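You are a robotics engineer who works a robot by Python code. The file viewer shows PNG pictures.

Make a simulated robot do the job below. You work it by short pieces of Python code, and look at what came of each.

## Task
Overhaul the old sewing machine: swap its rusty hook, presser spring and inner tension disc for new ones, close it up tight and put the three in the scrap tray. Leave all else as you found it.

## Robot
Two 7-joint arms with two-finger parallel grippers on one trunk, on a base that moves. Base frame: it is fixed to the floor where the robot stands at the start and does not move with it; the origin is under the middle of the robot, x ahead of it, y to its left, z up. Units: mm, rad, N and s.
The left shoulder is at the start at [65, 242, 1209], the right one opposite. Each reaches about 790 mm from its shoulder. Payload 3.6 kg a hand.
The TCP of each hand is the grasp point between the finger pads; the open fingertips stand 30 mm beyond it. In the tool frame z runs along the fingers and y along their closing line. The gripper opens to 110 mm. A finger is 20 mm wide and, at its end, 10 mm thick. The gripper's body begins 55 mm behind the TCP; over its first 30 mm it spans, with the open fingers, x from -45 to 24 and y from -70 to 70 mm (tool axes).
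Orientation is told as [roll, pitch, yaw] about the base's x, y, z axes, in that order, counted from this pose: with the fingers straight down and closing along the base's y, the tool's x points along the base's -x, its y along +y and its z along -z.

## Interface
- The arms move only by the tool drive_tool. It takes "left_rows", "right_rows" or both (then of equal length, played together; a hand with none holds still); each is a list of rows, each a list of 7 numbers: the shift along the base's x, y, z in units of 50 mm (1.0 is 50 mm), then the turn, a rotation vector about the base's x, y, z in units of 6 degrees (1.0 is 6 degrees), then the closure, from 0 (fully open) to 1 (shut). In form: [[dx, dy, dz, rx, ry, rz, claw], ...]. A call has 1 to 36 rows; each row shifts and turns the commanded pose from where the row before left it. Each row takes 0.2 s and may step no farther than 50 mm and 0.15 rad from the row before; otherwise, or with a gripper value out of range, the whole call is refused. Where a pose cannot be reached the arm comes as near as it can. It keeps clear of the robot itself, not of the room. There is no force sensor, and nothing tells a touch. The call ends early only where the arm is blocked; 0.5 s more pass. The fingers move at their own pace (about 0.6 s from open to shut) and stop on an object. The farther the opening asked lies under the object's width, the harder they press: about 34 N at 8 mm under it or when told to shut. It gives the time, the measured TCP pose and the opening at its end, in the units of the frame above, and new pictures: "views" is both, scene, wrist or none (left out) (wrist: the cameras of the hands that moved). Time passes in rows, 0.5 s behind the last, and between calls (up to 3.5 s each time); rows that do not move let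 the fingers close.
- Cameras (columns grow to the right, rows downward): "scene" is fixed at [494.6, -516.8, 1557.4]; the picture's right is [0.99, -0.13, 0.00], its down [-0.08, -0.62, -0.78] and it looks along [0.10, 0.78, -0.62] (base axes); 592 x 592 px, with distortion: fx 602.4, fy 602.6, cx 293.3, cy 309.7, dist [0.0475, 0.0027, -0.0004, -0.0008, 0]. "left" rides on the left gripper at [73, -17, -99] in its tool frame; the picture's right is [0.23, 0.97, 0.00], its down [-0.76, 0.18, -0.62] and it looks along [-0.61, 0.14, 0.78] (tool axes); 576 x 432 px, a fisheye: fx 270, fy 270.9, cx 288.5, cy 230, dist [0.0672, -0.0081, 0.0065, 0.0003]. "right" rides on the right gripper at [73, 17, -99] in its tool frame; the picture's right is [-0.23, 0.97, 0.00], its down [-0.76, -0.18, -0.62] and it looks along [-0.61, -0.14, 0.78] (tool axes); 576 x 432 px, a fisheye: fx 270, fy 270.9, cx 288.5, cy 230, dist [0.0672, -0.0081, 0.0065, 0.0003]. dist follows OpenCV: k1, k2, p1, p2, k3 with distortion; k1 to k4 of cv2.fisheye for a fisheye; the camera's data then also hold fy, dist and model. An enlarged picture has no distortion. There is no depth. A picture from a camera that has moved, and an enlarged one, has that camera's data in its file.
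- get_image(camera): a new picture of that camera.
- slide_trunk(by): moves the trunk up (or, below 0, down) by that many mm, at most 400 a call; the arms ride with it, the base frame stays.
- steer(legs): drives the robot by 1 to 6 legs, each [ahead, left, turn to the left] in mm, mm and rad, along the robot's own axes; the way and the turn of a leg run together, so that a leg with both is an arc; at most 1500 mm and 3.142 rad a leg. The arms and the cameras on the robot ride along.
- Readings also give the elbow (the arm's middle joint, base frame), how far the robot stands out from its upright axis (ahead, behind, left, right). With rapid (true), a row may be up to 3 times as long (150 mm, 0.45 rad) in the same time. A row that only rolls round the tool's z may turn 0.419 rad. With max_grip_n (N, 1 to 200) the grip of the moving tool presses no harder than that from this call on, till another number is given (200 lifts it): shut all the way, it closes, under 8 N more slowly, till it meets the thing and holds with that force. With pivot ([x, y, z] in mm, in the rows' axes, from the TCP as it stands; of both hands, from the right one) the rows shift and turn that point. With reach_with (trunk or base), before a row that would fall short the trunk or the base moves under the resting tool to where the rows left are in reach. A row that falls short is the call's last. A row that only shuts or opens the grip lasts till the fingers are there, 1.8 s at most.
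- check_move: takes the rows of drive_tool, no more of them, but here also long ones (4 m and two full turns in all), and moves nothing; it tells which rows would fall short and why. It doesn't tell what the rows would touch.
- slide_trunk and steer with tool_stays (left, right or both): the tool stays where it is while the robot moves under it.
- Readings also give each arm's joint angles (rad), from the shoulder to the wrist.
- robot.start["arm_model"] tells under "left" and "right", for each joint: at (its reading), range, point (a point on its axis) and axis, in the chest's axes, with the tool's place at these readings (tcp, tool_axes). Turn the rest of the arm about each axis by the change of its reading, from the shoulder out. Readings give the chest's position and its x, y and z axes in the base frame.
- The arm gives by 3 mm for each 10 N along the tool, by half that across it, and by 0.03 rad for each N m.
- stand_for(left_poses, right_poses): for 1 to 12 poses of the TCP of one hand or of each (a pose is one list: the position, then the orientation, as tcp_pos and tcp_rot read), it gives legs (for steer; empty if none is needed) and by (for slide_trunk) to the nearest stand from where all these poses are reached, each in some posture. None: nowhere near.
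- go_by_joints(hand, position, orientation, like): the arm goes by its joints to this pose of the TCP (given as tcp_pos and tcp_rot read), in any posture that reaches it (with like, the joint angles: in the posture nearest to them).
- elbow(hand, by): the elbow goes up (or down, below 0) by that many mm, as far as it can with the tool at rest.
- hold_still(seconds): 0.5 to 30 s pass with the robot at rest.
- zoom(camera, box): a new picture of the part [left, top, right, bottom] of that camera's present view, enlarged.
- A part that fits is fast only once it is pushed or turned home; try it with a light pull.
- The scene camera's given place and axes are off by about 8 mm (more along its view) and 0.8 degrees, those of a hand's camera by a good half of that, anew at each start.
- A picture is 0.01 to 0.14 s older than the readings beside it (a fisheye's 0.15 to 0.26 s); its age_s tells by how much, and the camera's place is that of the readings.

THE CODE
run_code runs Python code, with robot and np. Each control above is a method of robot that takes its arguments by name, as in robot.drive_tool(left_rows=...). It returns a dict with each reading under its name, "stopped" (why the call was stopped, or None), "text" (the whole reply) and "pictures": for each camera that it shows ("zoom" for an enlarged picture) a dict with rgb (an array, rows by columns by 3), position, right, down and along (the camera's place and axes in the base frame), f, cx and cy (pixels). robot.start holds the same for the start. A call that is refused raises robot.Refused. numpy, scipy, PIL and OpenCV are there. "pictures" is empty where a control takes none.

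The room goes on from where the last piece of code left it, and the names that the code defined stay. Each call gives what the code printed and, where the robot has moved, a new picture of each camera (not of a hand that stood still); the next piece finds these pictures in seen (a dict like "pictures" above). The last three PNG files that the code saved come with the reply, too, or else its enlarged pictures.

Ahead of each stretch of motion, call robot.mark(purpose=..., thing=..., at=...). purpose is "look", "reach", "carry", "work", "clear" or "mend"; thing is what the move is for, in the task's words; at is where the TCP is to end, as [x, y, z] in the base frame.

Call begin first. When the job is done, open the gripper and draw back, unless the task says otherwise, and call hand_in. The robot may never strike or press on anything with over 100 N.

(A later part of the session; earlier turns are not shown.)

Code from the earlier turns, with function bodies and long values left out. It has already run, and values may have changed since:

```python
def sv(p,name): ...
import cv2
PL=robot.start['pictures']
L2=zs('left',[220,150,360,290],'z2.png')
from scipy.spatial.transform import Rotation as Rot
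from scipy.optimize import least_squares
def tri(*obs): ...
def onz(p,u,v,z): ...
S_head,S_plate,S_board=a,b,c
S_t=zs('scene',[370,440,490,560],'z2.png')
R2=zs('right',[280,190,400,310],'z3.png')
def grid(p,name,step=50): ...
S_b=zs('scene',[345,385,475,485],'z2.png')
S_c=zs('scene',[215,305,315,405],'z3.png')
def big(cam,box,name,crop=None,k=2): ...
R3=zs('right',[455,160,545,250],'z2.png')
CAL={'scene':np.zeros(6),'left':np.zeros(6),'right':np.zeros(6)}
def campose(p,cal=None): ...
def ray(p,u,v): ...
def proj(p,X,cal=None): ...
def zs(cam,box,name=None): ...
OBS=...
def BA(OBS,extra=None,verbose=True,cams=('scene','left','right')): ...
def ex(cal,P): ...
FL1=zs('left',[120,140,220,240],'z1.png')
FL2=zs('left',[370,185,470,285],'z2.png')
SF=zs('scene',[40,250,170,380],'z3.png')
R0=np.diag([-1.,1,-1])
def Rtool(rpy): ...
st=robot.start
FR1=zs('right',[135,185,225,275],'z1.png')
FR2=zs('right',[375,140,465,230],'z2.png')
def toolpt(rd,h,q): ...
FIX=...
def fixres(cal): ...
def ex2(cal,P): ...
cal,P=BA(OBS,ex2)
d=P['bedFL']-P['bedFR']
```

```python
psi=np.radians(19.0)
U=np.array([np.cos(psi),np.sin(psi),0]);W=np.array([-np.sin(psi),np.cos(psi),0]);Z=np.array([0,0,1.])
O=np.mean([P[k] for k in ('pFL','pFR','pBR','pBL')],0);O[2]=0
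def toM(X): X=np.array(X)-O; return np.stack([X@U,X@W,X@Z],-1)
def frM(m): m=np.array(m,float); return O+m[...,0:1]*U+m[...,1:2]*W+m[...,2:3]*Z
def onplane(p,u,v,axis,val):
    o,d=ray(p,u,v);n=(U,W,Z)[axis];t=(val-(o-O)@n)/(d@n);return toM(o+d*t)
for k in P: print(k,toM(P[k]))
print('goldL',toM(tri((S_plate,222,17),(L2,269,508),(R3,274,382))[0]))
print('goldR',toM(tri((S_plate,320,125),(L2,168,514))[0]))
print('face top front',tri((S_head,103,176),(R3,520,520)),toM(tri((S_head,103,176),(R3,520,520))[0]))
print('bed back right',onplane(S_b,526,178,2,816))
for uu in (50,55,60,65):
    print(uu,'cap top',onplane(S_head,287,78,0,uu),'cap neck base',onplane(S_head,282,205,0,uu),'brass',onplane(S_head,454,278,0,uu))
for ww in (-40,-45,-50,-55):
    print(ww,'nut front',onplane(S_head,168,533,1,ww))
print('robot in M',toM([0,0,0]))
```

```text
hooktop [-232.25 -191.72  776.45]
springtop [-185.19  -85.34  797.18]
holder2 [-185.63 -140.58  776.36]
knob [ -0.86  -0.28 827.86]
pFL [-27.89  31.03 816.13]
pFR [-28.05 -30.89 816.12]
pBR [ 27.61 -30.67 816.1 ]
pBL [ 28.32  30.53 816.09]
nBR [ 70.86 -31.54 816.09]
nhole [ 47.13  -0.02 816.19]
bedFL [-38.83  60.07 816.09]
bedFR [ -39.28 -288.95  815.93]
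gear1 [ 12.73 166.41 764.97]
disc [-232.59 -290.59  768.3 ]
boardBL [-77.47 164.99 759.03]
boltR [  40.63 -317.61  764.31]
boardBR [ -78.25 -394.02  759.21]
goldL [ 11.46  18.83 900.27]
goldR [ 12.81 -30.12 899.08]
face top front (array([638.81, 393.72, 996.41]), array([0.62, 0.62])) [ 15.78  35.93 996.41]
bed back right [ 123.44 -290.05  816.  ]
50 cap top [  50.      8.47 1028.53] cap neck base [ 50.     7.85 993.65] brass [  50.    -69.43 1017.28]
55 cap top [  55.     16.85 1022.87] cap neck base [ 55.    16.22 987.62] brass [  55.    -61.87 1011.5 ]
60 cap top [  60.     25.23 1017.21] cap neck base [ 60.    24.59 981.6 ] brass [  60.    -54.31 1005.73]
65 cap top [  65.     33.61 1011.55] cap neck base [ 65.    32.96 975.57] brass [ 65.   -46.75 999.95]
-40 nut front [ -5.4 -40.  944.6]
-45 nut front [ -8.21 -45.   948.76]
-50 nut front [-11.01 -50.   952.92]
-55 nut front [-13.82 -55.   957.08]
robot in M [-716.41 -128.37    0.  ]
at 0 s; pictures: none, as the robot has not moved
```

```python
print('tray',[toM(tri((S_t,*a),(R2,*b))[0]) for a,b in (((60,240),(217,218)),((380,100),(320,358)),((549,290),(197,413)),((207,455),(86,287)))])
print('blocks',[onplane(S_board,u,v,2,767) for u,v in ((52,62),(114,183),(180,314))])
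print('rails',[onplane(S_c,u,v,2,767) for u,v in ((70,157),(178,125),(113,224),(222,190),(215,388),(330,353),(278,490),(396,452))])
def Rm(tilt=0,yaw=0,roll=0):
    # tilt: fingers swing from straight down toward the machine's back; yaw about z from the machine's u; roll about tool z
    return Rot.from_euler('z',psi+np.radians(yaw)).as_matrix()@Rot.from_euler('y',-np.radians(tilt)).as_matrix()@R0@Rot.from_euler('z',np.radians(roll)).as_matrix()
def rpy(R): return Rot.from_matrix(R@R0.T).as_euler('xyz')
def pose(m,R,tip=30): return list(frM(m)-R[:,2]*tip)+list(rpy(R))
poses=[pose([0,0,818],Rm(40)),pose([45,0,1015],Rm(0)),pose([45,0,1075],Rm(0)),pose([15,-60,959],Rm(89,0,90)),pose([-60,-60,959],Rm(89,0,0)),
pose([-232,-290,762],Rm(0)),pose([-185,-85,790],Rm(0)),pose([-10,-385,790],Rm(20,-30)),pose([-120,100,775],Rm(40))]
r=robot.stand_for(left_poses=poses);print(r['text'])
```

```text
tray [array([ -61.12, -343.09,  778.29]), array([  63.27, -341.58,  776.18]), array([  65.57, -422.37,  777.14]), array([ -61.18, -424.04,  781.14])]
blocks [array([-237.5 ,  -25.91,  767.  ]), array([-237.39,  -80.74,  767.  ]), array([-237.58, -135.75,  767.  ])]
rails [array([-135.38,  123.76,  767.  ]), array([-95.12, 123.32, 767.  ]), array([-134.96,   84.36,  767.  ]), array([-94.89,  84.32, 767.  ]), array([-134.95,   -4.56,  767.  ]), array([-95.05,  -5.98, 767.  ]), array([-135.07,  -55.29,  767.  ]), array([-95.02, -56.42, 767.  ])]
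legs: [[225.0, -75.0, 0.0]]
by: 0.0
at 0 s; pictures: scene
```

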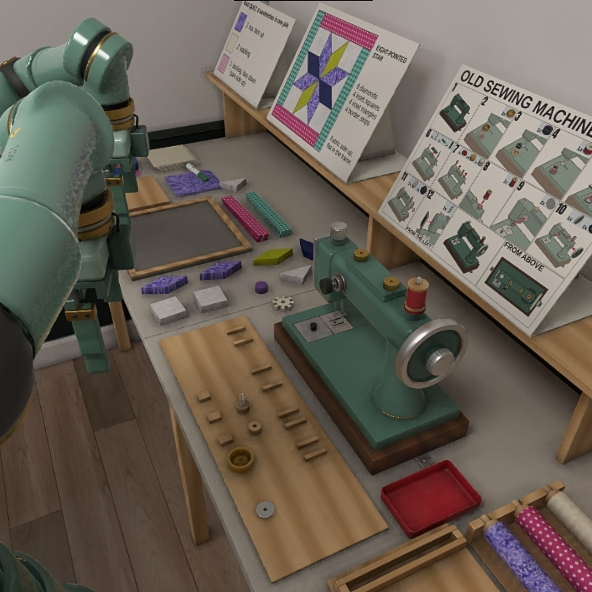

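```python
Lb=zs('left',[150,0,370,120],'z1.png')
Rb=zs('right',[180,0,400,120],'z2.png')
Sb=zs('scene',[0,380,260,592],'z3.png')
AM=robot.start['arm_model']
def fk(h,q,full=False):
    m=AM[h];R=np.eye(3);t=np.zeros(3);pts=[]
    for i in range(7):
        a=np.array(m['axis'][i]);a=a/np.linalg.norm(a);p=np.array(m['point'][i])
        pts.append(R@p+t)
        Ri=Rot.from_rotvec(a*(q[i]-m['at'][i])).as_matrix()
        t=R@(p-Ri@p)+t;R=R@Ri
    T=R@np.array(m['tcp'])+t;Rt=R@np.array(m['tool_axes']).T
    return (T,Rt,np.array(pts)) if full else (T,Rt)
def chest(rd): return np.array(rd['chest position']),np.array(rd['chest axes']).T
cp,cR=chest(st)
for h in ('left','right'):
    T,Rt,pts=fk(h,st[h+'_joint angles'],True);print(cp+cR@T,st[h+'_tcp_pos']);print(cp+pts@cR.T)
```

```text
[ 337.43  320.82 1147.28] [337.6, 320.6, 1147.3]
[[  65.67  173.   1208.3 ]
 [  65.67  241.   1208.29]
 [  90.08  331.32 1211.99]
 [ 171.99  534.67 1233.84]
 [ 239.64  478.08 1273.17]
 [ 337.45  320.93 1337.29]
 [ 337.5   320.97 1282.35]]
[ 348.34   -3.   1168.89] [349.2, -2.3, 1168.7]
[[  65.67 -174.4  1208.37]
 [  65.67 -242.4  1208.39]
 [ 145.72 -265.88 1250.98]
 [ 338.73 -292.24 1353.81]
 [ 359.25 -198.42 1364.69]
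 [ 348.38   -3.03 1358.92]
 [ 348.39   -3.05 1303.88]]
at 0 s; pictures: z1.png, z2.png, z3.png
```

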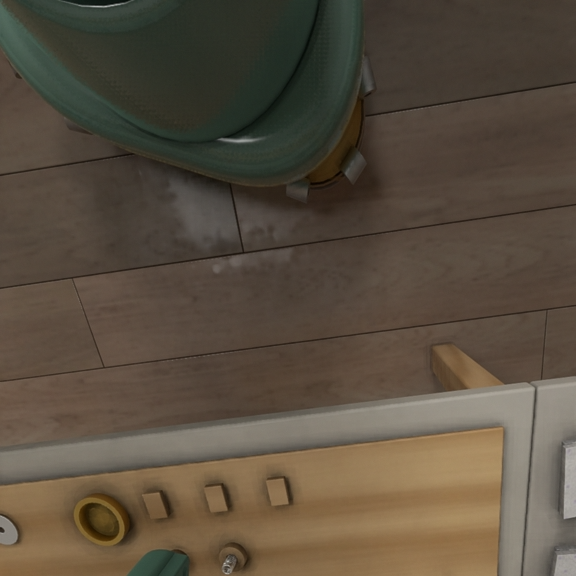

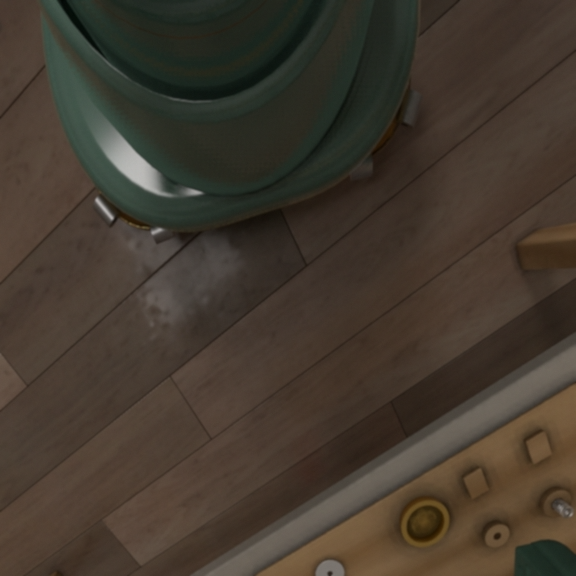

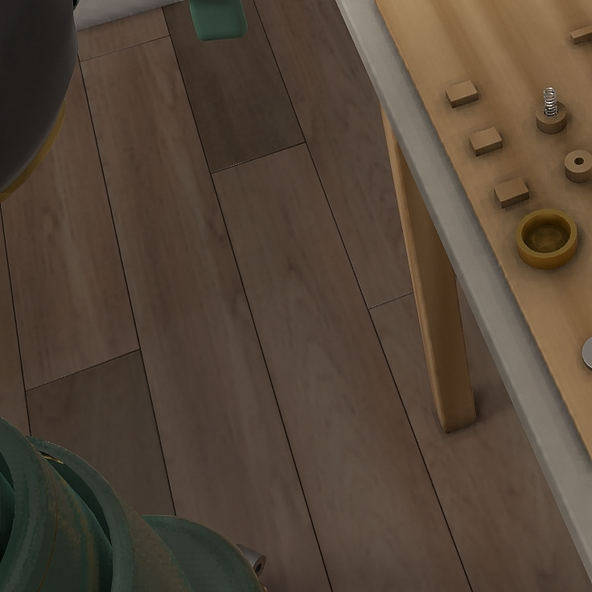

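```python
for a,b in (((244,251),(305,265)),((104,367),(210,437)),((73,279),(172,378))):
    X,e=tri((Lb,*a),(Rb,*b));print(X,e,proj(Sb,X*[1,1,0]),onz(Lb,*a,0),onz(Rb,*b,0))
for uv in ((141,350),(25,390),(213,173),(304,143),(370,309),(448,433)):
    X=onz(Sb,*uv,0);print(uv,X,proj(Lb,X),proj(Rb,X),toM(X))
print('table edge',onplane(Lb,530,383,2,755),onplane(Lb,0,450,2,755),onplane(Rb,190,575,2,755))
for z in (100,200,300,400,500,600,700,800):
    print(z,onz(Lb,200,140,z)[:2],onz(Rb,255,190,z)[:2],onz(Rb,230,110,z)[:2],onz(Sb,100,490,z)[:2],onz(Sb,35,470,z)[:2],onz(Sb,262,565,z)[:2])
```

```text
[267.01  54.66 -17.52] [0.34 0.34] [382.74 777.86] [266.65  58.04   0.  ] [267.53  54.1    0.  ]
[ 505.78 -206.34   -9.8 ] [2.25 2.25] [ 646.37 1070.35] [ 506.17 -202.37    0.  ] [ 501.78 -204.75    0.  ]
[ 377.37 -244.93    3.23] [1.69 1.69] [ 500.81 1152.11] [ 375.97 -246.36    0.  ] [ 379.32 -245.54    0.  ]
(141, 350) [-61.41 592.19   0.  ] [607.46  79.15] [ 655.81 -173.33] [-581.68  451.56    0.  ]
(25, 390) [-196.24  551.17    0.  ] [628.66 -75.98] [ 640.13 -361.19] [-722.52  456.66    0.  ]
(213, 173) [ -8.68 881.98   0.  ] [749.48 183.85] [ 889.11 -195.  ] [-437.47  708.39    0.  ]
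(304, 143) [118.1  924.09   0.  ] [724.13 285.12] [882.23 -49.04] [-303.9   706.92    0.  ]
(370, 309) [228.86 618.43   0.  ] [544.05 312.27] [639.1  132.18] [-298.69  381.86    0.  ]
(448, 433) [331.67 426.49   0.  ] [430.75 348.93] [515.13 248.25] [-263.97  166.9     0.  ]
table edge [-296.02  184.97  755.  ] [-294.32 -264.25  755.  ] [-300.55 -413.58  755.  ]
100 [154.27   3.45] [160.94  -7.03] [ 69.84 -20.47] [-40.38 344.2 ] [-117.35  377.4 ] [146.52 237.2 ]
200 [163.97  29.28] [171.22  -5.36] [ 87.99 -17.64] [ -4.19 284.69] [-75.91 315.62] [169.96 184.98]
300 [173.67  55.1 ] [181.51  -3.69] [106.14 -14.81] [ 31.99 225.18] [-34.48 253.84] [193.39 132.77]
400 [183.37  80.93] [191.79  -2.02] [124.29 -11.98] [ 68.17 165.67] [  6.95 192.07] [216.83  80.56]
500 [193.07 106.75] [202.07  -0.35] [142.44  -9.15] [104.36 106.15] [ 48.39 130.29] [240.27  28.34]
600 [202.77 132.58] [212.36   1.32] [160.59  -6.32] [140.54  46.64] [89.82 68.51] [263.7  -23.87]
700 [212.48 158.4 ] [222.64   2.99] [178.74  -3.49] [176.72 -12.87] [131.25   6.74] [287.14 -76.09]
800 [222.18 184.23] [232.92   4.66] [196.88  -0.66] [212.91 -72.38] [172.69 -55.04] [ 310.57 -128.3 ]
at 0 s; pictures: none, as the robot has not moved
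```

```python
RNG=np.array(AM['left']['range'])
def ik(h,T,R,q0,cp,cR,reg=0.0):
    Tc=cR.T@(T-cp);Rc=cR.T@R
    def r(q):
        t,Rt=fk(h,q);return np.concatenate([(t-Tc)/100,Rot.from_matrix(Rt@Rc.T).as_rotvec(),reg*(q-q0)])
    s=least_squares(r,np.clip(q0,RNG[:,0]+1e-3,RNG[:,1]-1e-3),bounds=(RNG[:,0],RNG[:,1]),max_nfev=60)
    return s.x,np.linalg.norm(s.fun[:6])
def iks(h,T,R,cp,cR,n=14,seed=0):
    rng=np.random.default_rng(seed);out=[]
    for i in range(n):
        q0=RNG[:,0]+(RNG[:,1]-RNG[:,0])*(0.15+0.7*rng.random(7))
        q,e=ik(h,T,R,q0,cp,cR)
        if e<2e-3: out.append((np.min(np.minimum(q-RNG[:,0],RNG[:,1]-q)),q,cp+cR@fk(h,q,True)[2][3]))
    return sorted(out,key=lambda x:-x[0])
cp2=cp+[162,-84,0]
def tcp_of(m,R,tip=30): return frM(m)-R[:,2]*tip
for nm,m,R in (('knob cam up',[5,0,824],Rm(50,0,180)),('knob cam down',[5,0,824],Rm(45)),('cap',[45,0,1015],Rm(0)),('nut',[0,-60,959],Rm(90,0,180)),('disc',[-232,-290,762],Rm(0)),('tray',[-10,-380,790],Rm(50,-30,180))):
    print(nm)
    for mg,q,el in iks('left',tcp_of(m,R),R,cp2,cR,10)[:4]: print('  ',round(mg,2),q,toM(el).round())
```

```text
knob cam up
   0.54 [ 1.13  1.32 -1.8   1.98  0.23 -1.06 -0.96] [-274.  197. 1146.]
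   0.54 [ 0.67  1.32 -1.27  1.98  0.25 -1.05 -1.12] [-295.  204. 1122.]
   0.54 [ 0.29  1.25 -0.81  1.98  0.28 -1.05 -1.29] [-319.  207. 1095.]
   0.52 [-0.08  0.38  0.21  1.98  0.47 -1.15 -2.48] [-440.   72.  922.]
knob cam down
   0.54 [ 0.03  0.18  0.37  1.97  0.56 -1.37  0.44] [-429.    9.  902.]
   0.54 [-0.01  0.31  0.28  1.97  0.57 -1.33  0.59] [-428.   47.  912.]
   0.0 [ 1.48 -0.4   2.14  1.97  0.18 -1.34 -1.47] [-211. -241. 1128.]
   0.0 [ 1.81 -0.08  2.57  1.97  0.11 -1.21 -2.05] [-157. -164. 1218.]
cap
   0.65 [ 1.55  1.09 -1.27  1.39  2.22 -2.14  1.36] [-205.  140. 1193.]
   0.26 [ 1.42 -0.14  1.06  1.39 -0.15 -2.56  0.26] [-168. -170. 1136.]
   0.21 [ 1.16  0.93 -0.6   1.39  2.24 -2.66  1.65] [-198.  114. 1127.]
   0.01 [ 1.33 -0.08  0.92  1.39  0.25 -2.85  0.57] [-168. -153. 1113.]
nut
   0.37 [-0.19  0.47 -0.05  2.14  2.05  0.75  1.08] [-462.   98.  934.]
   0.37 [ 0.92  1.21 -1.65  2.14 -0.23 -1.78 -0.53] [-268.  182. 1111.]
   0.37 [ 0.63  1.2  -1.32  2.14 -0.32 -1.67 -0.65] [-290.  188. 1091.]
   0.37 [ 0.23  1.12 -0.84  2.14 -0.45 -1.49 -0.86] [-328.  191. 1055.]
disc
   0.29 [ 0.14 -0.08 -0.44  1.92  0.97 -2.58  1.79] [-433. -100.  899.]
   0.28 [ 0.17 -0.03 -0.49  1.92  1.04 -2.58  1.87] [-421.  -88.  898.]
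   0.12 [ 0.06 -0.29 -0.29  1.92  1.86  2.48  2.68] [-473. -147.  910.]
   0.04 [ 0.99  0.51 -1.53  1.92 -2.82  1.8  -1.95] [-202.   -5. 1023.]
tray
   0.85 [ 0.98  0.45 -1.49  1.55  0.35 -1.11 -1.49] [-204.  -23. 1017.]
   0.82 [ 0.82  0.42 -1.26  1.55  0.31 -1.12 -1.68] [-231.  -22.  986.]
   0.38 [ 0.34 -0.02 -0.41  1.55  0.13 -1.05 -2.58] [-369. -101.  909.]
   0.15 [ 0.37  0.04 -0.48  1.54  2.72  1.06  0.09] [-356.  -87.  911.]
at 0 s; pictures: none, as the robot has not moved
```

```python
from scipy.spatial.transform import Slerp
RD=dict(robot.start)
CMD={h:[np.array(st[h+'_tcp_pos'],float),Rtool(st[h+'_tcp_rot'])] for h in ('left','right')}
CLAW={'left':0.0,'right':0.0}
LOG=[]
def cl(width): return float(np.clip(1-width/110.,0,1))
def plan(h,wps,vmax=40,wmax=0.135,ease=True,start=None):
    """wps: list of (TCP, R, claw or None[, vmax]); returns rows and the end pose"""
    T,R=(start or CMD[h]);c=CLAW[h];segs=[]
    for w in wps:
        T1=np.array(w[0],float);R1=w[1];c1=c if len(w)<3 or w[2] is None else w[2];v=w[3] if len(w)>3 else vmax
        rv=Rot.from_matrix(R1@R.T).as_rotvec()
        dur=max(np.linalg.norm(T1-T)/v,np.linalg.norm(rv)/wmax,1e-6)
        segs.append((T,R,c,T1,rv,c1,dur));T,R,c=T1,R1,c1
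    tot=sum(s[-1] for s in segs)
    n=int(np.ceil(tot+(1 if ease and tot>2 else 0)));n=max(n,1)
    wt=np.ones(n)
    if ease and tot>2: wt[0]=wt[-1]=0.5
    ts=np.cumsum(wt)/wt.sum()*tot
    rows=[];Tp,Rp=(start or CMD[h])
    for t in ts:
        for s in segs:
            if t<=s[-1]+1e-9 or s is segs[-1]: break
            t-=s[-1]
        f=min(t/s[-1],1);Tn=s[0]+f*(s[3]-s[0]);Rn=Rot.from_rotvec(f*s[4]).as_matrix()@s[1];cn=s[2]+f*(s[5]-s[2])
        rows.append([float(x) for x in (*((Tn-Tp)/50),*(Rot.from_matrix(Rn@Rp.T).as_rotvec()/np.radians(6)),np.clip(cn,0,1))]);Tp,Rp=Tn,Rn
    return rows,(T,R,c)
def meas(h='left'): return np.array(RD[h+'_tcp_pos'],float),Rtool(RD[h+'_tcp_rot'])
def report(h='left'):
    T,R=meas(h);Tc,Rc=CMD[h]
    print(h,'tipM',toM(T+R[:,2]*30),'err M',np.array([(T-Tc)@U,(T-Tc)@W,(T-Tc)[2]]),'rot err mrad',1000*Rot.from_matrix(R@Rc.T).as_rotvec(),'w',RD[h+'_width'],'q',np.array(RD[h+'_joint angles']),'stopped',RD.get('stopped'))
def run(h,rows,end,**kw):
    r=robot.drive_tool(**{h+'_rows':rows},**kw);RD.update(r)
    CMD[h]=[end[0],end[1]];CLAW[h]=end[2];LOG.append((h,end,{k:v for k,v in r.items() if k!='pictures'}))
    report(h)
    if r['stopped']: print(r['text'])
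    return r
def go(wps,h='left',vmax=40,wmax=0.135,ease=True,**kw):
    rows,end=plan(h,wps,vmax,wmax,ease);return run(h,rows,end,**kw)
def chk(wps,h='left',**kw):
    rows,end=plan(h,wps,**kw);print(len(rows),'rows:',robot.check_move(**{h+'_rows':rows})['text']);return rows
chk([([230,-330,1050],R0),([130,-400,760],R0)],'right')
pass
```

```text
19 rows: right hand would fall short: row 6, 7, 8, 9, 10, 11, 12, 13, 14, 15, 16, 17, 18, 19 (row 6: joint 4 at its end (1 is at the shoulder); short by 7.0 mm and 0.0 rad; another posture of the arm reaches the last pose; with reach_with the robot looks for a place from which the rows are in reach)
at 0 s; pictures: scene
```

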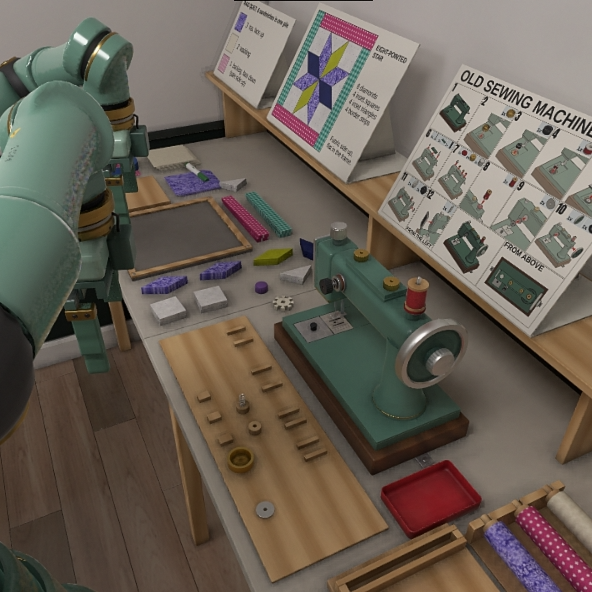

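```python
Rp=Rot.from_euler('z',0.5).as_matrix()@R0
for R_ in (R0,Rp):
    chk([([330,-250,930],R_),([140,-380,700],R_)],'right')
```

```text
18 rows: right hand would fall short: row 16, 17 (row 16: joint 5 at its end (1 is at the shoulder); short by 20.0 mm and 0.017 rad; another posture of the arm reaches the last pose; with reach_with the robot looks for a place from which the rows are in reach)
18 rows: right hand would fall short: row 16, 17 (row 16: joint 5 at its end (1 is at the shoulder); short by 20.0 mm and 0.017 rad; another posture of the arm reaches the last pose; with reach_with the robot looks for a place from which the rows are in reach)
at 0 s; pictures: scene
```

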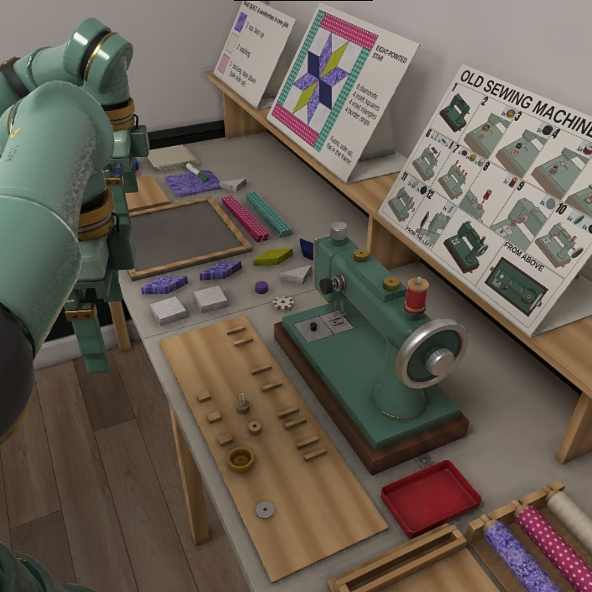

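```python
wp=[([250,-340,860],R0)]
rows,end=plan('right',wp)
t=robot.check_move(right_rows=rows)['text'];print(t)
if 'short' not in t:
    robot.mark(purpose='clear',thing='idle right arm out of the way of the sewing machine',at=[250,-340,860])
    r=run('right',rows,end);print(r['text'])
```

```text
right hand would fall short: row 7, 8, 9, 10, 11, 12 (row 7: joint 4 at its end (1 is at the shoulder); short by 11.0 mm and 0.0 rad; another posture of the arm reaches the last pose; with reach_with the robot looks for a place from which the rows are in reach)
at 0 s; pictures: scene
```

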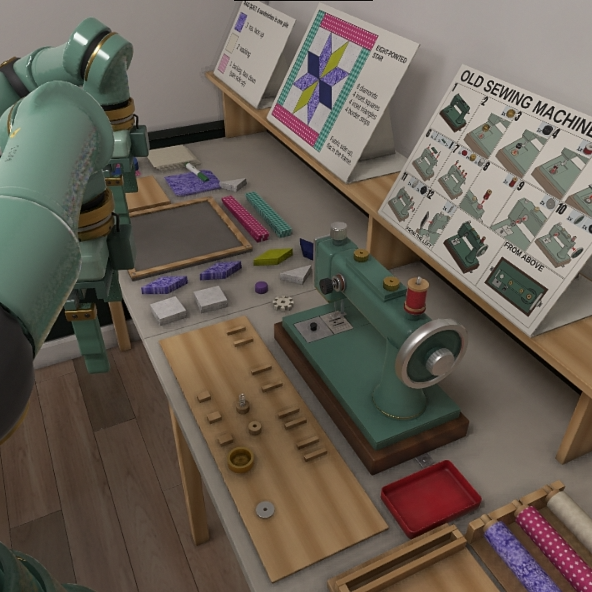

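```python
wp=[([330,-250,930],R0),([240,-330,800],R0)]
rows,end=plan('right',wp)
t=robot.check_move(right_rows=rows)['text'];print(t)
if 'short' not in t:
    robot.mark(purpose='clear',thing='idle right arm out of the way of the sewing machine',at=[240,-330,800])
    r=run('right',rows,end);print(r['text']); print(toM(np.array([240,-330,800])+[162,-84,0]))
```

```text
every row is in reach
right tipM [-599.76 -519.21  771.6 ] err M [-2.79 -0.73  1.6 ] rot err mrad [1. 2. 1.] w 110.1 q [ 1.37  1.37 -2.19  2.34 -2.69  1.18 -2.24] stopped None
clock: 3.6
left_tcp_pos: [337.3, 320.4, 1147.4]
left_tcp_rot: [0.0, 0.002, 0.001]
left_width: 110.2
left_joint angles: [1.859, 1.304, -1.246, 2.253, 2.871, -2.457, 1.969]
left_elbow: [171.7, 535.0, 1233.7]
right_tcp_pos: [237.6, -331.6, 801.6]
right_tcp_rot: [0.001, 0.002, 0.001]
right_width: 110.1
right_joint angles: [1.372, 1.372, -2.187, 2.337, -2.688, 1.182, -2.236]
right_elbow: [140.6, -543.4, 1162.5]
right joints allow a turn about the tool's z of: [5.411, -0.873]
trunk travel left (down, up): [-325.0, 439.0]
robot x, y, heading: [-1.1, -4.6, 0.002]
stands out: [394.0, 286.0, 604.0, 613.0]
chest position: [46.5, 0.0, 1208.6]
chest axes: [[0.9917, 0.0, -0.1285], [0.0, 1.0, -0.0001], [0.1285, 0.0001, 0.9917]]
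[-471.1  -650.69  800.  ]
at 4 s; pictures: scene, right
```

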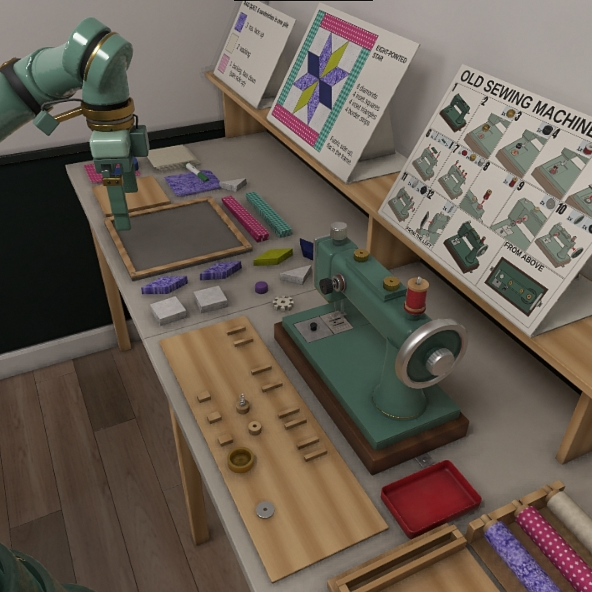

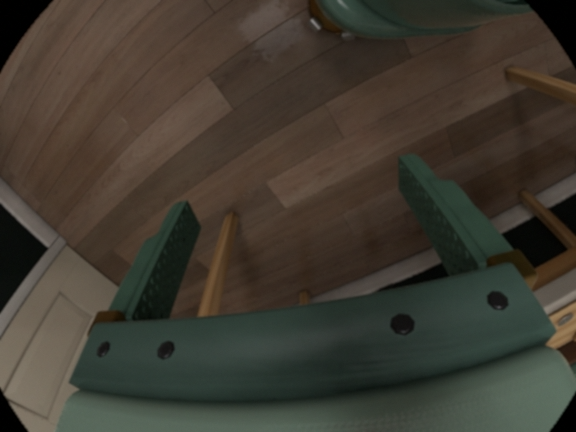

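```python
def camtool(h,p=None):
    p=p or robot.get_image(camera=h)['pictures'][h]
    T,R=meas(h);Rc=np.stack([p['right'],p['down'],p['along']],1)
    return R.T@(p['position']-T),R.T@Rc
for h in ('left','right'):
    a_,b_=camtool(h);print(h,a_,np.round(b_.T,4).tolist())
    cp_,cR_=chest(RD);T,Rt=fk(h,RD[h+'_joint angles']);print('fk',cp_+cR_@T,RD[h+'_tcp_pos'])
G1=zs('scene',[20,55,200,235],'z1.png')
T,R=meas('left')
for q in ([0,-65,30],[10,-65,30],[-10,-65,30],[24,-70,-55],[-45,-70,-55],[-45,-70,-85],[73,-17,-99],[0,0,-135],[0,0,-190]): print(q,proj(G1,T+R@np.array(q,float)))
G2=zs('scene',[75,135,175,235],'z2.png')
```

```text
left [ 72.21 -16.03 -98.36] [[0.2255, 0.9742, 0.0012], [-0.7617, 0.1771, -0.6231], [-0.6073, 0.1397, 0.7821]]
fk [ 336.71  321.46 1147.58] [337.3, 320.4, 1147.4]
right [ 72.18  19.07 -99.84] [[-0.2283, 0.9736, 0.0011], [-0.7605, -0.1775, -0.6246], [-0.6079, -0.1434, 0.7809]]
fk [ 237.13 -331.19  801.23] [237.6, -331.6, 801.6]
[0, -65, 30] [336.16 573.35]
[10, -65, 30] [312.81 574.82]
[-10, -65, 30] [359.45 571.89]
[24, -70, -55] [238.63 402.44]
[-45, -70, -55] [410.49 393.07]
[-45, -70, -85] [399.18 324.12]
[73, -17, -99] [112.5  253.96]
[0, 0, -135] [281.49 144.89]
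[0, 0, -190] [254.83   5.49]
at 4 s; pictures: z1.png, z2.png
```

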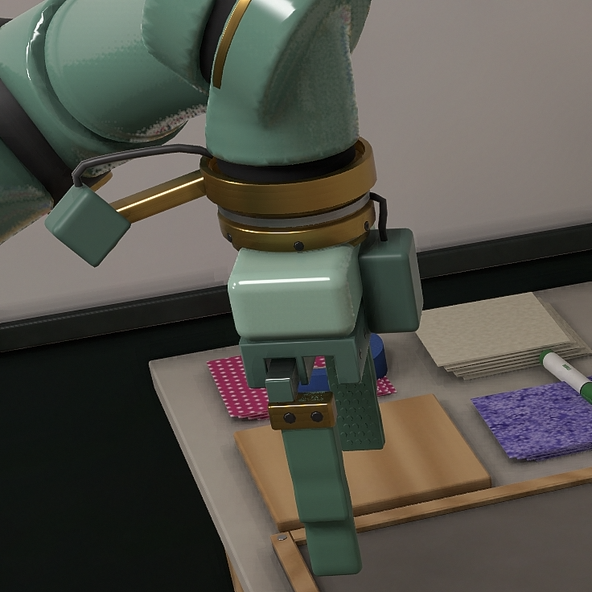

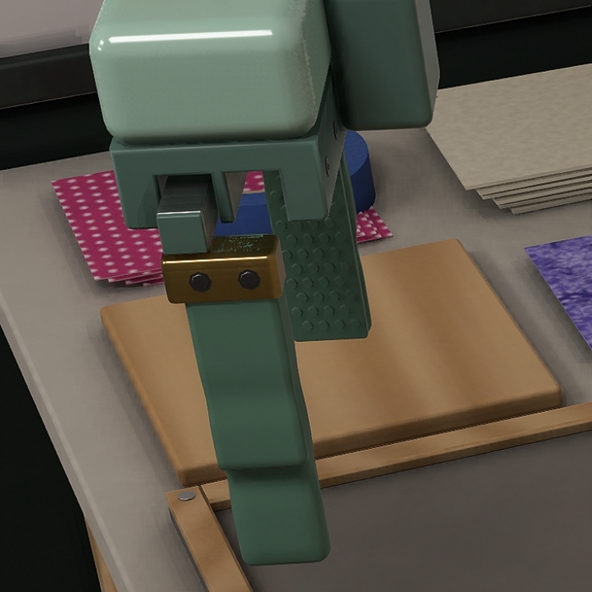

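```python
robot.mark(purpose='reach',thing='sewing machine',at=[499,236,1147])
r=robot.steer(legs=[[162,-84,0]]);RD.update(r);print(r['text'])
for h in CMD: CMD[h]=list(meas(h))
print(camtool('left')[0],camtool('right')[0])
cp_,cR_=chest(RD);T,Rt=fk('left',RD['left_joint angles']);print('fk',cp_+cR_@T)
```

```text
clock: 6.1
left_tcp_pos: [499.6, 238.0, 1147.4]
left_tcp_rot: [0.0, 0.002, 0.003]
left_width: 110.2
left_joint angles: [1.857, 1.302, -1.246, 2.253, 2.871, -2.457, 1.969]
left_elbow: [334.2, 450.8, 1233.6]
right_tcp_pos: [400.7, -413.9, 801.3]
right_tcp_rot: [0.001, 0.002, 0.003]
right_width: 110.1
right_joint angles: [1.372, 1.37, -2.187, 2.335, -2.688, 1.18, -2.234]
right_elbow: [303.4, -626.0, 1159.8]
trunk travel left (down, up): [-322.0, 441.0]
robot x, y, heading: [164.1, -83.1, 0.004]
stands out: [394.0, 327.0, 604.0, 612.0]
chest position: [208.7, -84.8, 1209.7]
chest axes: [[0.9917, 0.0014, -0.1287], [-0.0014, 1.0, -0.0001], [0.1287, 0.0003, 0.9917]]
[ 72.75 -16.88 -97.35] [ 72.85  18.02 -99.24]
fk [ 498.49  236.55 1148.11]
at 6 s; pictures: scene, right, left
```

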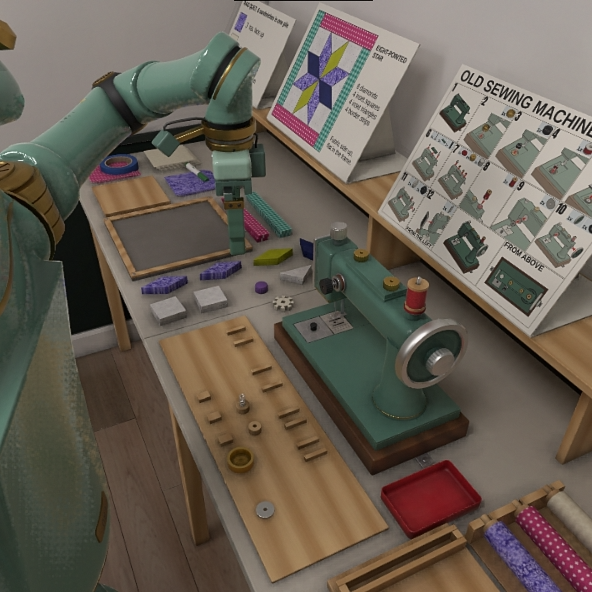

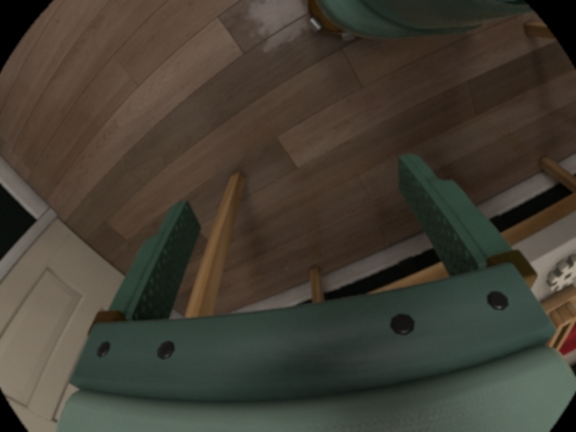

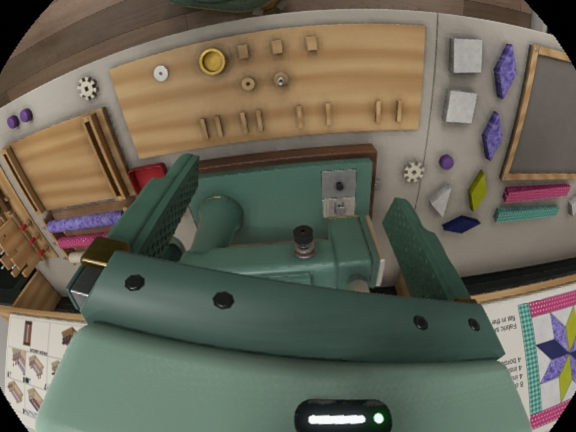

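```python
M1=zs('left',[285,150,395,260],'z1.png')
M2=zs('left',[265,205,385,325],'z2.png')
M3=zs('left',[150,20,320,130],'z3.png')
```

```text
at 6 s; pictures: z1.png, z2.png, z3.png
```

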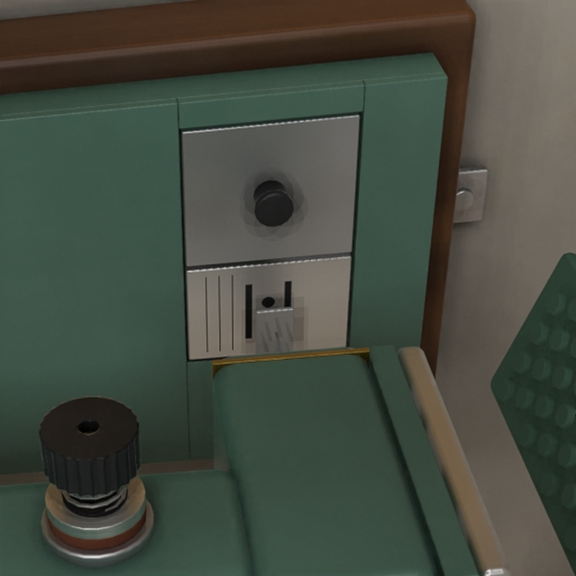

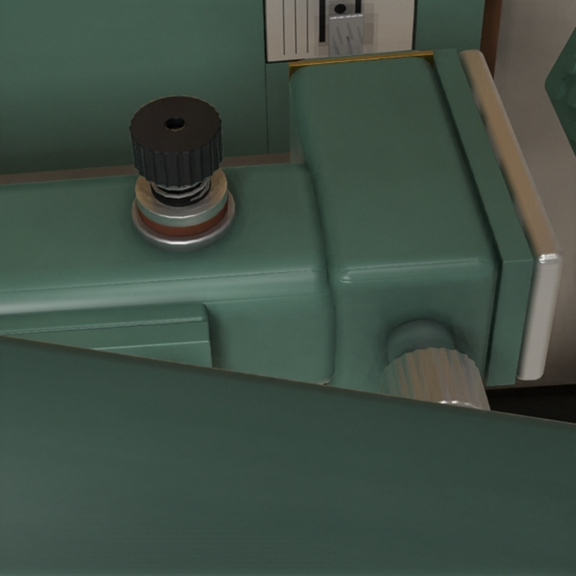

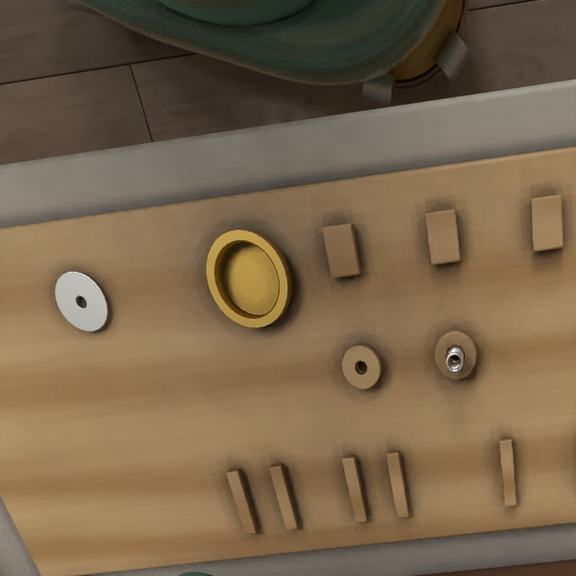

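```python
def add(name,*o): OBS.setdefault(name,[]).extend(o)
add('knob',(M1,274,206));add('pFL',(M1,358,116));add('pFR',(M1,183,131));add('pBR',(M1,188,265));add('pBL',(M1,352,251));add('nhole',(M1,268,302));add('bedFL',(M1,447,77));add('nBR',(M1,190,359))
add('disc',(M3,81,302));add('holder2',(M3,361,367));add('hooktop',(M3,246,278));add('springtop',(M3,455,362))
add('nutF',(M1,89,427),(S_head,168,533));add('goldR',(M1,213,364),(S_plate,320,125),(L2,168,514));add('goldL',(M1,370,351),(S_plate,222,17),(L2,269,508),(R3,274,382))
add('floor1',(M3,131,65),(Lb,73,279),(Rb,172,378))
def ex2(cal,P): return ex(cal,P)+fixres(cal)+[P['floor1'][2]/1.0]
cal,P=BA(OBS,ex2); CAL.update(cal)
d=P['bedFL']-P['bedFR'];print(np.degrees(np.arctan2(-d[0],d[1])),np.linalg.norm(d))
for k in P: print(k,toM(P[k]))
```

```text
scene [ -1.22   0.58 -14.88   5.46  -6.75  -4.67]
left [-5.46 -1.68 -0.6  -3.28 -4.88 -1.16]
right [-3.06 -1.53 11.43  1.23  2.37 -0.67]
hooktop [479.51  98.23 777.03] [[-1.0, 1.1], [-1.6, 1.9], [1.0, 0.8], [1.8, -0.2]]
springtop [489.   214.69 797.42] [[0.1, 0.3], [0.3, 0.9], [0.3, -0.2], [-0.6, -1.3]]
holder2 [506.93 162.68 776.21] [[0.5, 0.1], [0.7, 0.1], [-0.3, -0.9]]
knob [634.54 355.23 829.02] [[-1.9, 2.4], [0.9, 1.5], [0.5, 1.0], [-0.2, 1.3]]
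pFL [599.11 375.64 817.41] [[1.5, -0.4], [-0.8, -0.7], [-1.2, -0.8], [1.7, -0.6]]
pFR [619.16 317.53 817.27] [[-0.4, 0.1], [0.5, 0.5], [-0.5, 0.2]]
pBR [671.59 336.14 817.28] [[-0.6, 0.2], [0.7, 0.2], [-0.6, 0.8]]
pBL [651.99 394.05 817.29] [[-0.2, -1.0], [0.1, -1.5], [-0.7, -1.7], [-0.7, 1.9]]
nBR [712.89 349.89 817.26] [[-0.2, -0.5], [1.0, 0.0], [-1.4, -0.1]]
nhole [680.01 371.32 817.44] [[0.2, 0.9], [1.0, -0.4], [0.1, 0.3]]
bedFL [579.06 399.55 817.33] [[0.3, -0.2], [-0.4, -0.5], [-0.7, -0.0], [1.0, 0.3]]
bedFR [693.66  70.02 817.11] [[-0.4, -2.3], [-2.6, 0.6]]
gear1 [592.81 516.8  766.74] [[0.3, -0.5], [-0.1, -0.3], [-0.2, -0.2]]
disc [512.01   5.32 768.08] [[0.8, -0.0], [0.2, 0.4], [0.6, -0.1], [-0.3, -2.3]]
boardBL [508.34 486.07 760.22] [[-0.1, -0.1], [-0.1, 0.1]]
boltR [778.72  69.32 765.72] [[-0.3, 0.6], [0.7, 0.7]]
boardBR [691.64 -41.99 760.29] [[-0.1, 0.2], [0.4, 0.2]]
nutF [637.35 282.57 970.64] [[-0.1, -0.7], [0.4, -0.5]]
goldR [657.34 331.72 900.21] [[-0.7, -0.4], [0.1, -0.2], [0.7, 0.2]]
goldL [639.86 377.56 901.58] [[-2.0, -1.0], [0.9, -0.3], [0.4, -0.7], [2.3, 0.0]]
floor1 [ 380.73 -244.62    0.03] [[0.2, 0.2], [-0.4, 1.0], [-0.7, -1.7]]
19.177552486522636 348.88847296059635
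hooktop [-231.04 -191.6   777.03]
springtop [-184.16  -84.58  797.42]
holder2 [-184.14 -139.59  776.21]
knob [ -0.8    0.92 829.02]
pFL [-27.64  31.76 817.41]
pFR [-27.61 -29.71 817.27]
pBR [ 28.02 -29.19 817.28]
pBL [ 28.35  31.95 817.29]
nBR [ 71.55 -29.63 817.26]
nhole [ 47.44   1.33 817.44]
bedFL [-38.83  60.89 817.33]
bedFR [ -37.75 -288.    817.11]
gear1 [ 12.36 167.28 766.74]
disc [-230.56 -290.03  768.08]
boardBL [-77.52 165.72 760.22]
boltR [  42.45 -316.34  765.72]
boardBR [ -76.12 -393.24  760.29]
nutF [-21.79 -68.69 970.64]
goldR [ 13.11 -28.73 900.21]
goldL [ 11.51  20.31 901.58]
floor1 [-436.07 -483.61    0.03]
at 6 s; pictures: none, as the robot has not moved
```

```python
psi=np.radians(19.18)
U=np.array([np.cos(psi),np.sin(psi),0]);W=np.array([-np.sin(psi),np.cos(psi),0])
O=np.mean([P[k] for k in ('pFL','pFR','pBR','pBL')],0);O[2]=0
def wp(m,R,width=None,back=0,v=None):
    t=(frM(m)-R[:,2]*(30+back),R,None if width is None else cl(width))
    return t+(v,) if v else t
def simq(h,rows):
    cp_,cR_=chest(RD);q=np.array(RD[h+'_joint angles']);T,R=CMD[h];out=[]
    for r in rows:
        T=T+50*np.array(r[:3]);R=Rot.from_rotvec(np.radians(6)*np.array(r[3:6])).as_matrix()@R
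        q,e=ik(h,T,R,q,cp_,cR_,reg=0.01);out.append((q,e))
    return out
RK=Rm(42,0,180)
print(toM(CMD['left'][0]))
for s in (1,-1):
    wps=[wp([-150,-30,1050],Rm(22,0,s*90),70),wp([5,0,824],RK,30,back=160),wp([5,0,824],RK,30,back=60)]
    rows=chk(wps);print([ (np.round(q,2).tolist(),round(e,3)) for q,e in simq('left',rows)[::9]])
```

```text
[-167.04  -66.66 1147.4 ]
25 rows: left hand would fall short: row 9, 10, 11, 12, 13, 14, 15, 16, 17, 18, 19, 20, 21, 22 (row 9: joint 4 at its end (1 is at the shoulder); short by 7.0 mm and 0.105 rad; another posture of the arm reaches the last pose; with reach_with the robot looks for a place from which the rows are in reach)
[([1.83, 1.31, -1.23, 2.26, 2.84, -2.46, 1.9], np.float64(0.0)), ([1.48, 1.59, -1.12, 2.51, 2.11, -1.96, 0.32], np.float64(0.08)), ([1.67, 1.67, -1.78, 2.51, 1.31, -1.53, -0.99], np.float64(0.161))]
30 rows: left hand would fall short: row 12, 13, 14, 15, 16, 17, 18, 19, 20, 22, 23, 24, 25, 26, 27, 28, 29, 30 (row 12: joint 4, 7 at its end (1 is at the shoulder); short by 3.0 mm and 0.07 rad; another posture of the arm reaches the last pose; with reach_with the robot looks for a place from which the rows are in reach)
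[([1.84, 1.32, -1.24, 2.26, 2.83, -2.42, 1.99], np.float64(0.0)), ([1.75, 1.58, -1.28, 2.48, 2.27, -1.97, 2.79], np.float64(0.0)), ([0.05, 2.57, -0.51, 2.47, 1.88, -0.17, 3.0], np.float64(0.219)), ([-0.63, 2.37, -0.26, 2.41, 2.82, 1.07, 2.36], np.float64(0.0))]
at 6 s; pictures: scene
```

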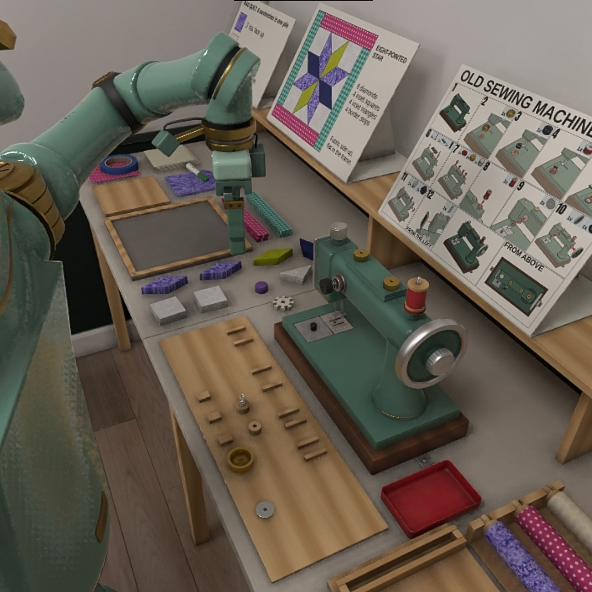

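```python
def boxpts(x,y,z,s=6):
    g=[np.linspace(a,b,max(2,int(abs(b-a)/s)+1)) for a,b in (x,y,z)]
    G=np.stack(np.meshgrid(*g,indexing='ij'),-1);m=np.zeros(G.shape[:3],bool)
    m[[0,-1]]=True;m[:,[0,-1]]=True;m[:,:,[0,-1]]=True
    return G[m]
def cylpts(r,z):
    a=np.linspace(0,2*np.pi,24,endpoint=False)
    return np.array([[r*np.cos(t),r*np.sin(t),zz] for t in a for zz in np.linspace(z[0],z[1],8)])
BODY={'body':boxpts((-24,24),(-70,70),(-105,-55)),'box':boxpts((-45,-24),(-28,28),(-102,-58)),'ring':cylpts(37,(-140,-100)),
'cam':np.vstack([boxpts((68,103),(-36,0),(-130,-92)),boxpts((30,90),(-25,0),(-142,-112))]),'wrist':cylpts(48,(-235,-140))}
def fingerpts(w):
    return np.vstack([boxpts((-10,10),(s*w/2,s*(w/2+10)),(8,30),3) for s in (1,-1)]+[boxpts((-13,13),(s*w/2,s*(w/2+18)),(-55,8),4) for s in (1,-1)])
ENV={'bed':([-39,-289,760],[123,61,817.3]),'base':([-52,-302,755],[136,74,801]),'head':([11,-30,897],[76,39,1003]),'arm':([17,-285,935],[70,-30,1018]),
'tension':([-22,-84,956],[18,-54,986]),'cap':([31,-14,1000],[59,14,1042]),'pillar':([0,-280,817],[86,-195,940]),'wheel':([-20,-335,905],[106,-285,1035]),
'spool':([22,-265,1000],[64,-222,1075]),'brass':([28,-190,1000],[60,-55,1032]),'foot':([44,-10,820],[75,10,900]),'table':([-297,-900,700],[400,800,760.3]),'spring':([-196,-97,760],[-172,-72,798]),'newhook':([-255,-216,760],[-207,-168,778])}
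def clear(T,R,w,skip=()):
    out=[]
    parts=dict(BODY);parts['fing']=fingerpts(w)
    for pn,pts in parts.items():
        m=toM(T+pts@R.T)
        for en,(lo,hi) in ENV.items():
            if en in skip or (pn,en) in skip: continue
            dd=np.maximum(np.array(lo)-m,m-np.array(hi));d=np.where((dd<0).all(1),dd.max(1),np.linalg.norm(np.maximum(dd,0),axis=1))
            out.append((round(float(d.min()),1),pn,en))
    return sorted(out)
def sweep(rows,h='left',skip=(),n=4):
    T,R=CMD[h];best={}
    for i,r in enumerate(rows):
        T=T+50*np.array(r[:3]);R=Rot.from_rotvec(np.radians(6)*np.array(r[3:6])).as_matrix()@R
        for d,pn,en in clear(T,R,110*(1-r[6]),skip)[:6]:
            if (pn,en) not in best or d<best[(pn,en)][0]: best[(pn,en)]=(d,i+1)
    print('clearance',sorted([(v[0],k,v[1]) for k,v in best.items()])[:n])
def chk(wps,h='left',skip=(),**kw):
    rows,end=plan(h,wps,**kw);t=robot.check_move(**{h+'_rows':rows})['text'];print(len(rows),'rows:',t)
    if h=='left': sweep(rows,h,skip)
    return 'short' not in t
wps=[wp([-110,-20,965],Rm(10,0,120),60),wp([5,0,824],RK,30,back=60)]
chk(wps)
print(clear(*wp([5,0,824],RK)[:2],30)[:6])
```

```text
23 rows: every row is in reach
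clearance [(35.5, ('fing', 'tension'), 18), (41.3, ('body', 'tension'), 19), (44.2, ('fing', 'head'), 22), (44.7, ('fing', 'bed'), 23)]
[(0.0, 'fing', 'bed'), (11.1, 'cam', 'head'), (16.3, 'fing', 'base'), (32.0, 'fing', 'foot'), (34.5, 'cam', 'arm'), (35.2, 'cam', 'cap')]
at 6 s; pictures: scene
```

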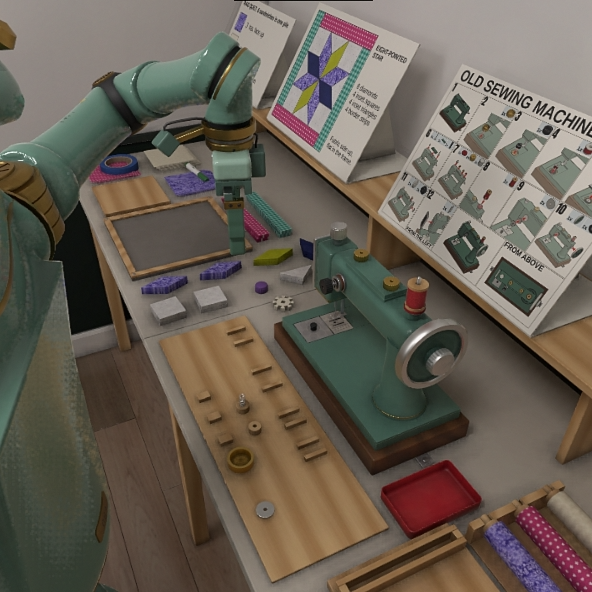

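```python
robot.mark(purpose='reach',thing='slide plate over the hook',at=wp([5,0,826],RK)[0].tolist())
r=go([wp([-110,-20,965],Rm(10,0,120),60),wp([5,0,826],RK,30,back=60)])
print(camtool('left')[0])
def zat(cam,m,half,name=None,base=False):
    """zoom centred on a machine-frame point"""
    p=robot.get_image(camera=cam)['pictures'][cam] if cam!='scene' else dict(PL['scene'])
    p['cam']=cam;o,R=campose(p);Y=((np.array(m,float) if base else frM(m))-o)@R
    if cam=='scene':
        uv=cv2.projectPoints(Y[None],np.zeros(3),np.zeros(3),np.array([[p['f'],0,p['cx']],[0,p['fy'],p['cy']],[0,0,1]]),p['dist'])[0].ravel()
    else:
        uv=cv2.fisheye.projectPoints(Y[None,None],np.zeros(3),np.zeros(3),np.array([[p['f'],0,p['cx']],[0,p['fy'],p['cy']],[0,0,1]]),p['dist'])[0].ravel()
    H,Wd=p['rgb'].shape[:2]
    x=np.clip(uv[0],half,Wd-half);y=np.clip(uv[1],half,H-half)
    z=zs(cam,[x-half,y-half,x+half,y+half],name);z['rd']={k:v for k,v in RD.items() if k!='pictures'};z['cmd']=[CMD['left'][0].copy(),CMD['left'][1].copy()]
    return z
N1=zat('left',[10,0,817],85,'z1.png')
for k in ('knob','pFL','pFR','pBL','pBR','nhole','nBR','bedFL'): print(k,proj(N1,P[k]))
```

```text
left tipM [-38.32  -0.02 870.31] err M [-3.17  0.05 -0.28] rot err mrad [ 2.8   1.   -6.49] w 30.0 q [ 0.76  1.48 -1.25  2.21  0.59 -1.15 -1.25] stopped None
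[ 73.27 -16.68 -96.91]
knob [283.91 348.11]
pFL [136.28 441.01]
pFR [373.6  488.84]
pBL [175.66 225.08]
pBR [405.75 281.59]
nhole [305.79 182.55]
nBR [433.07 125.35]
bedFL [  7.76 461.88]
at 12 s; pictures: scene, left, z1.png
```

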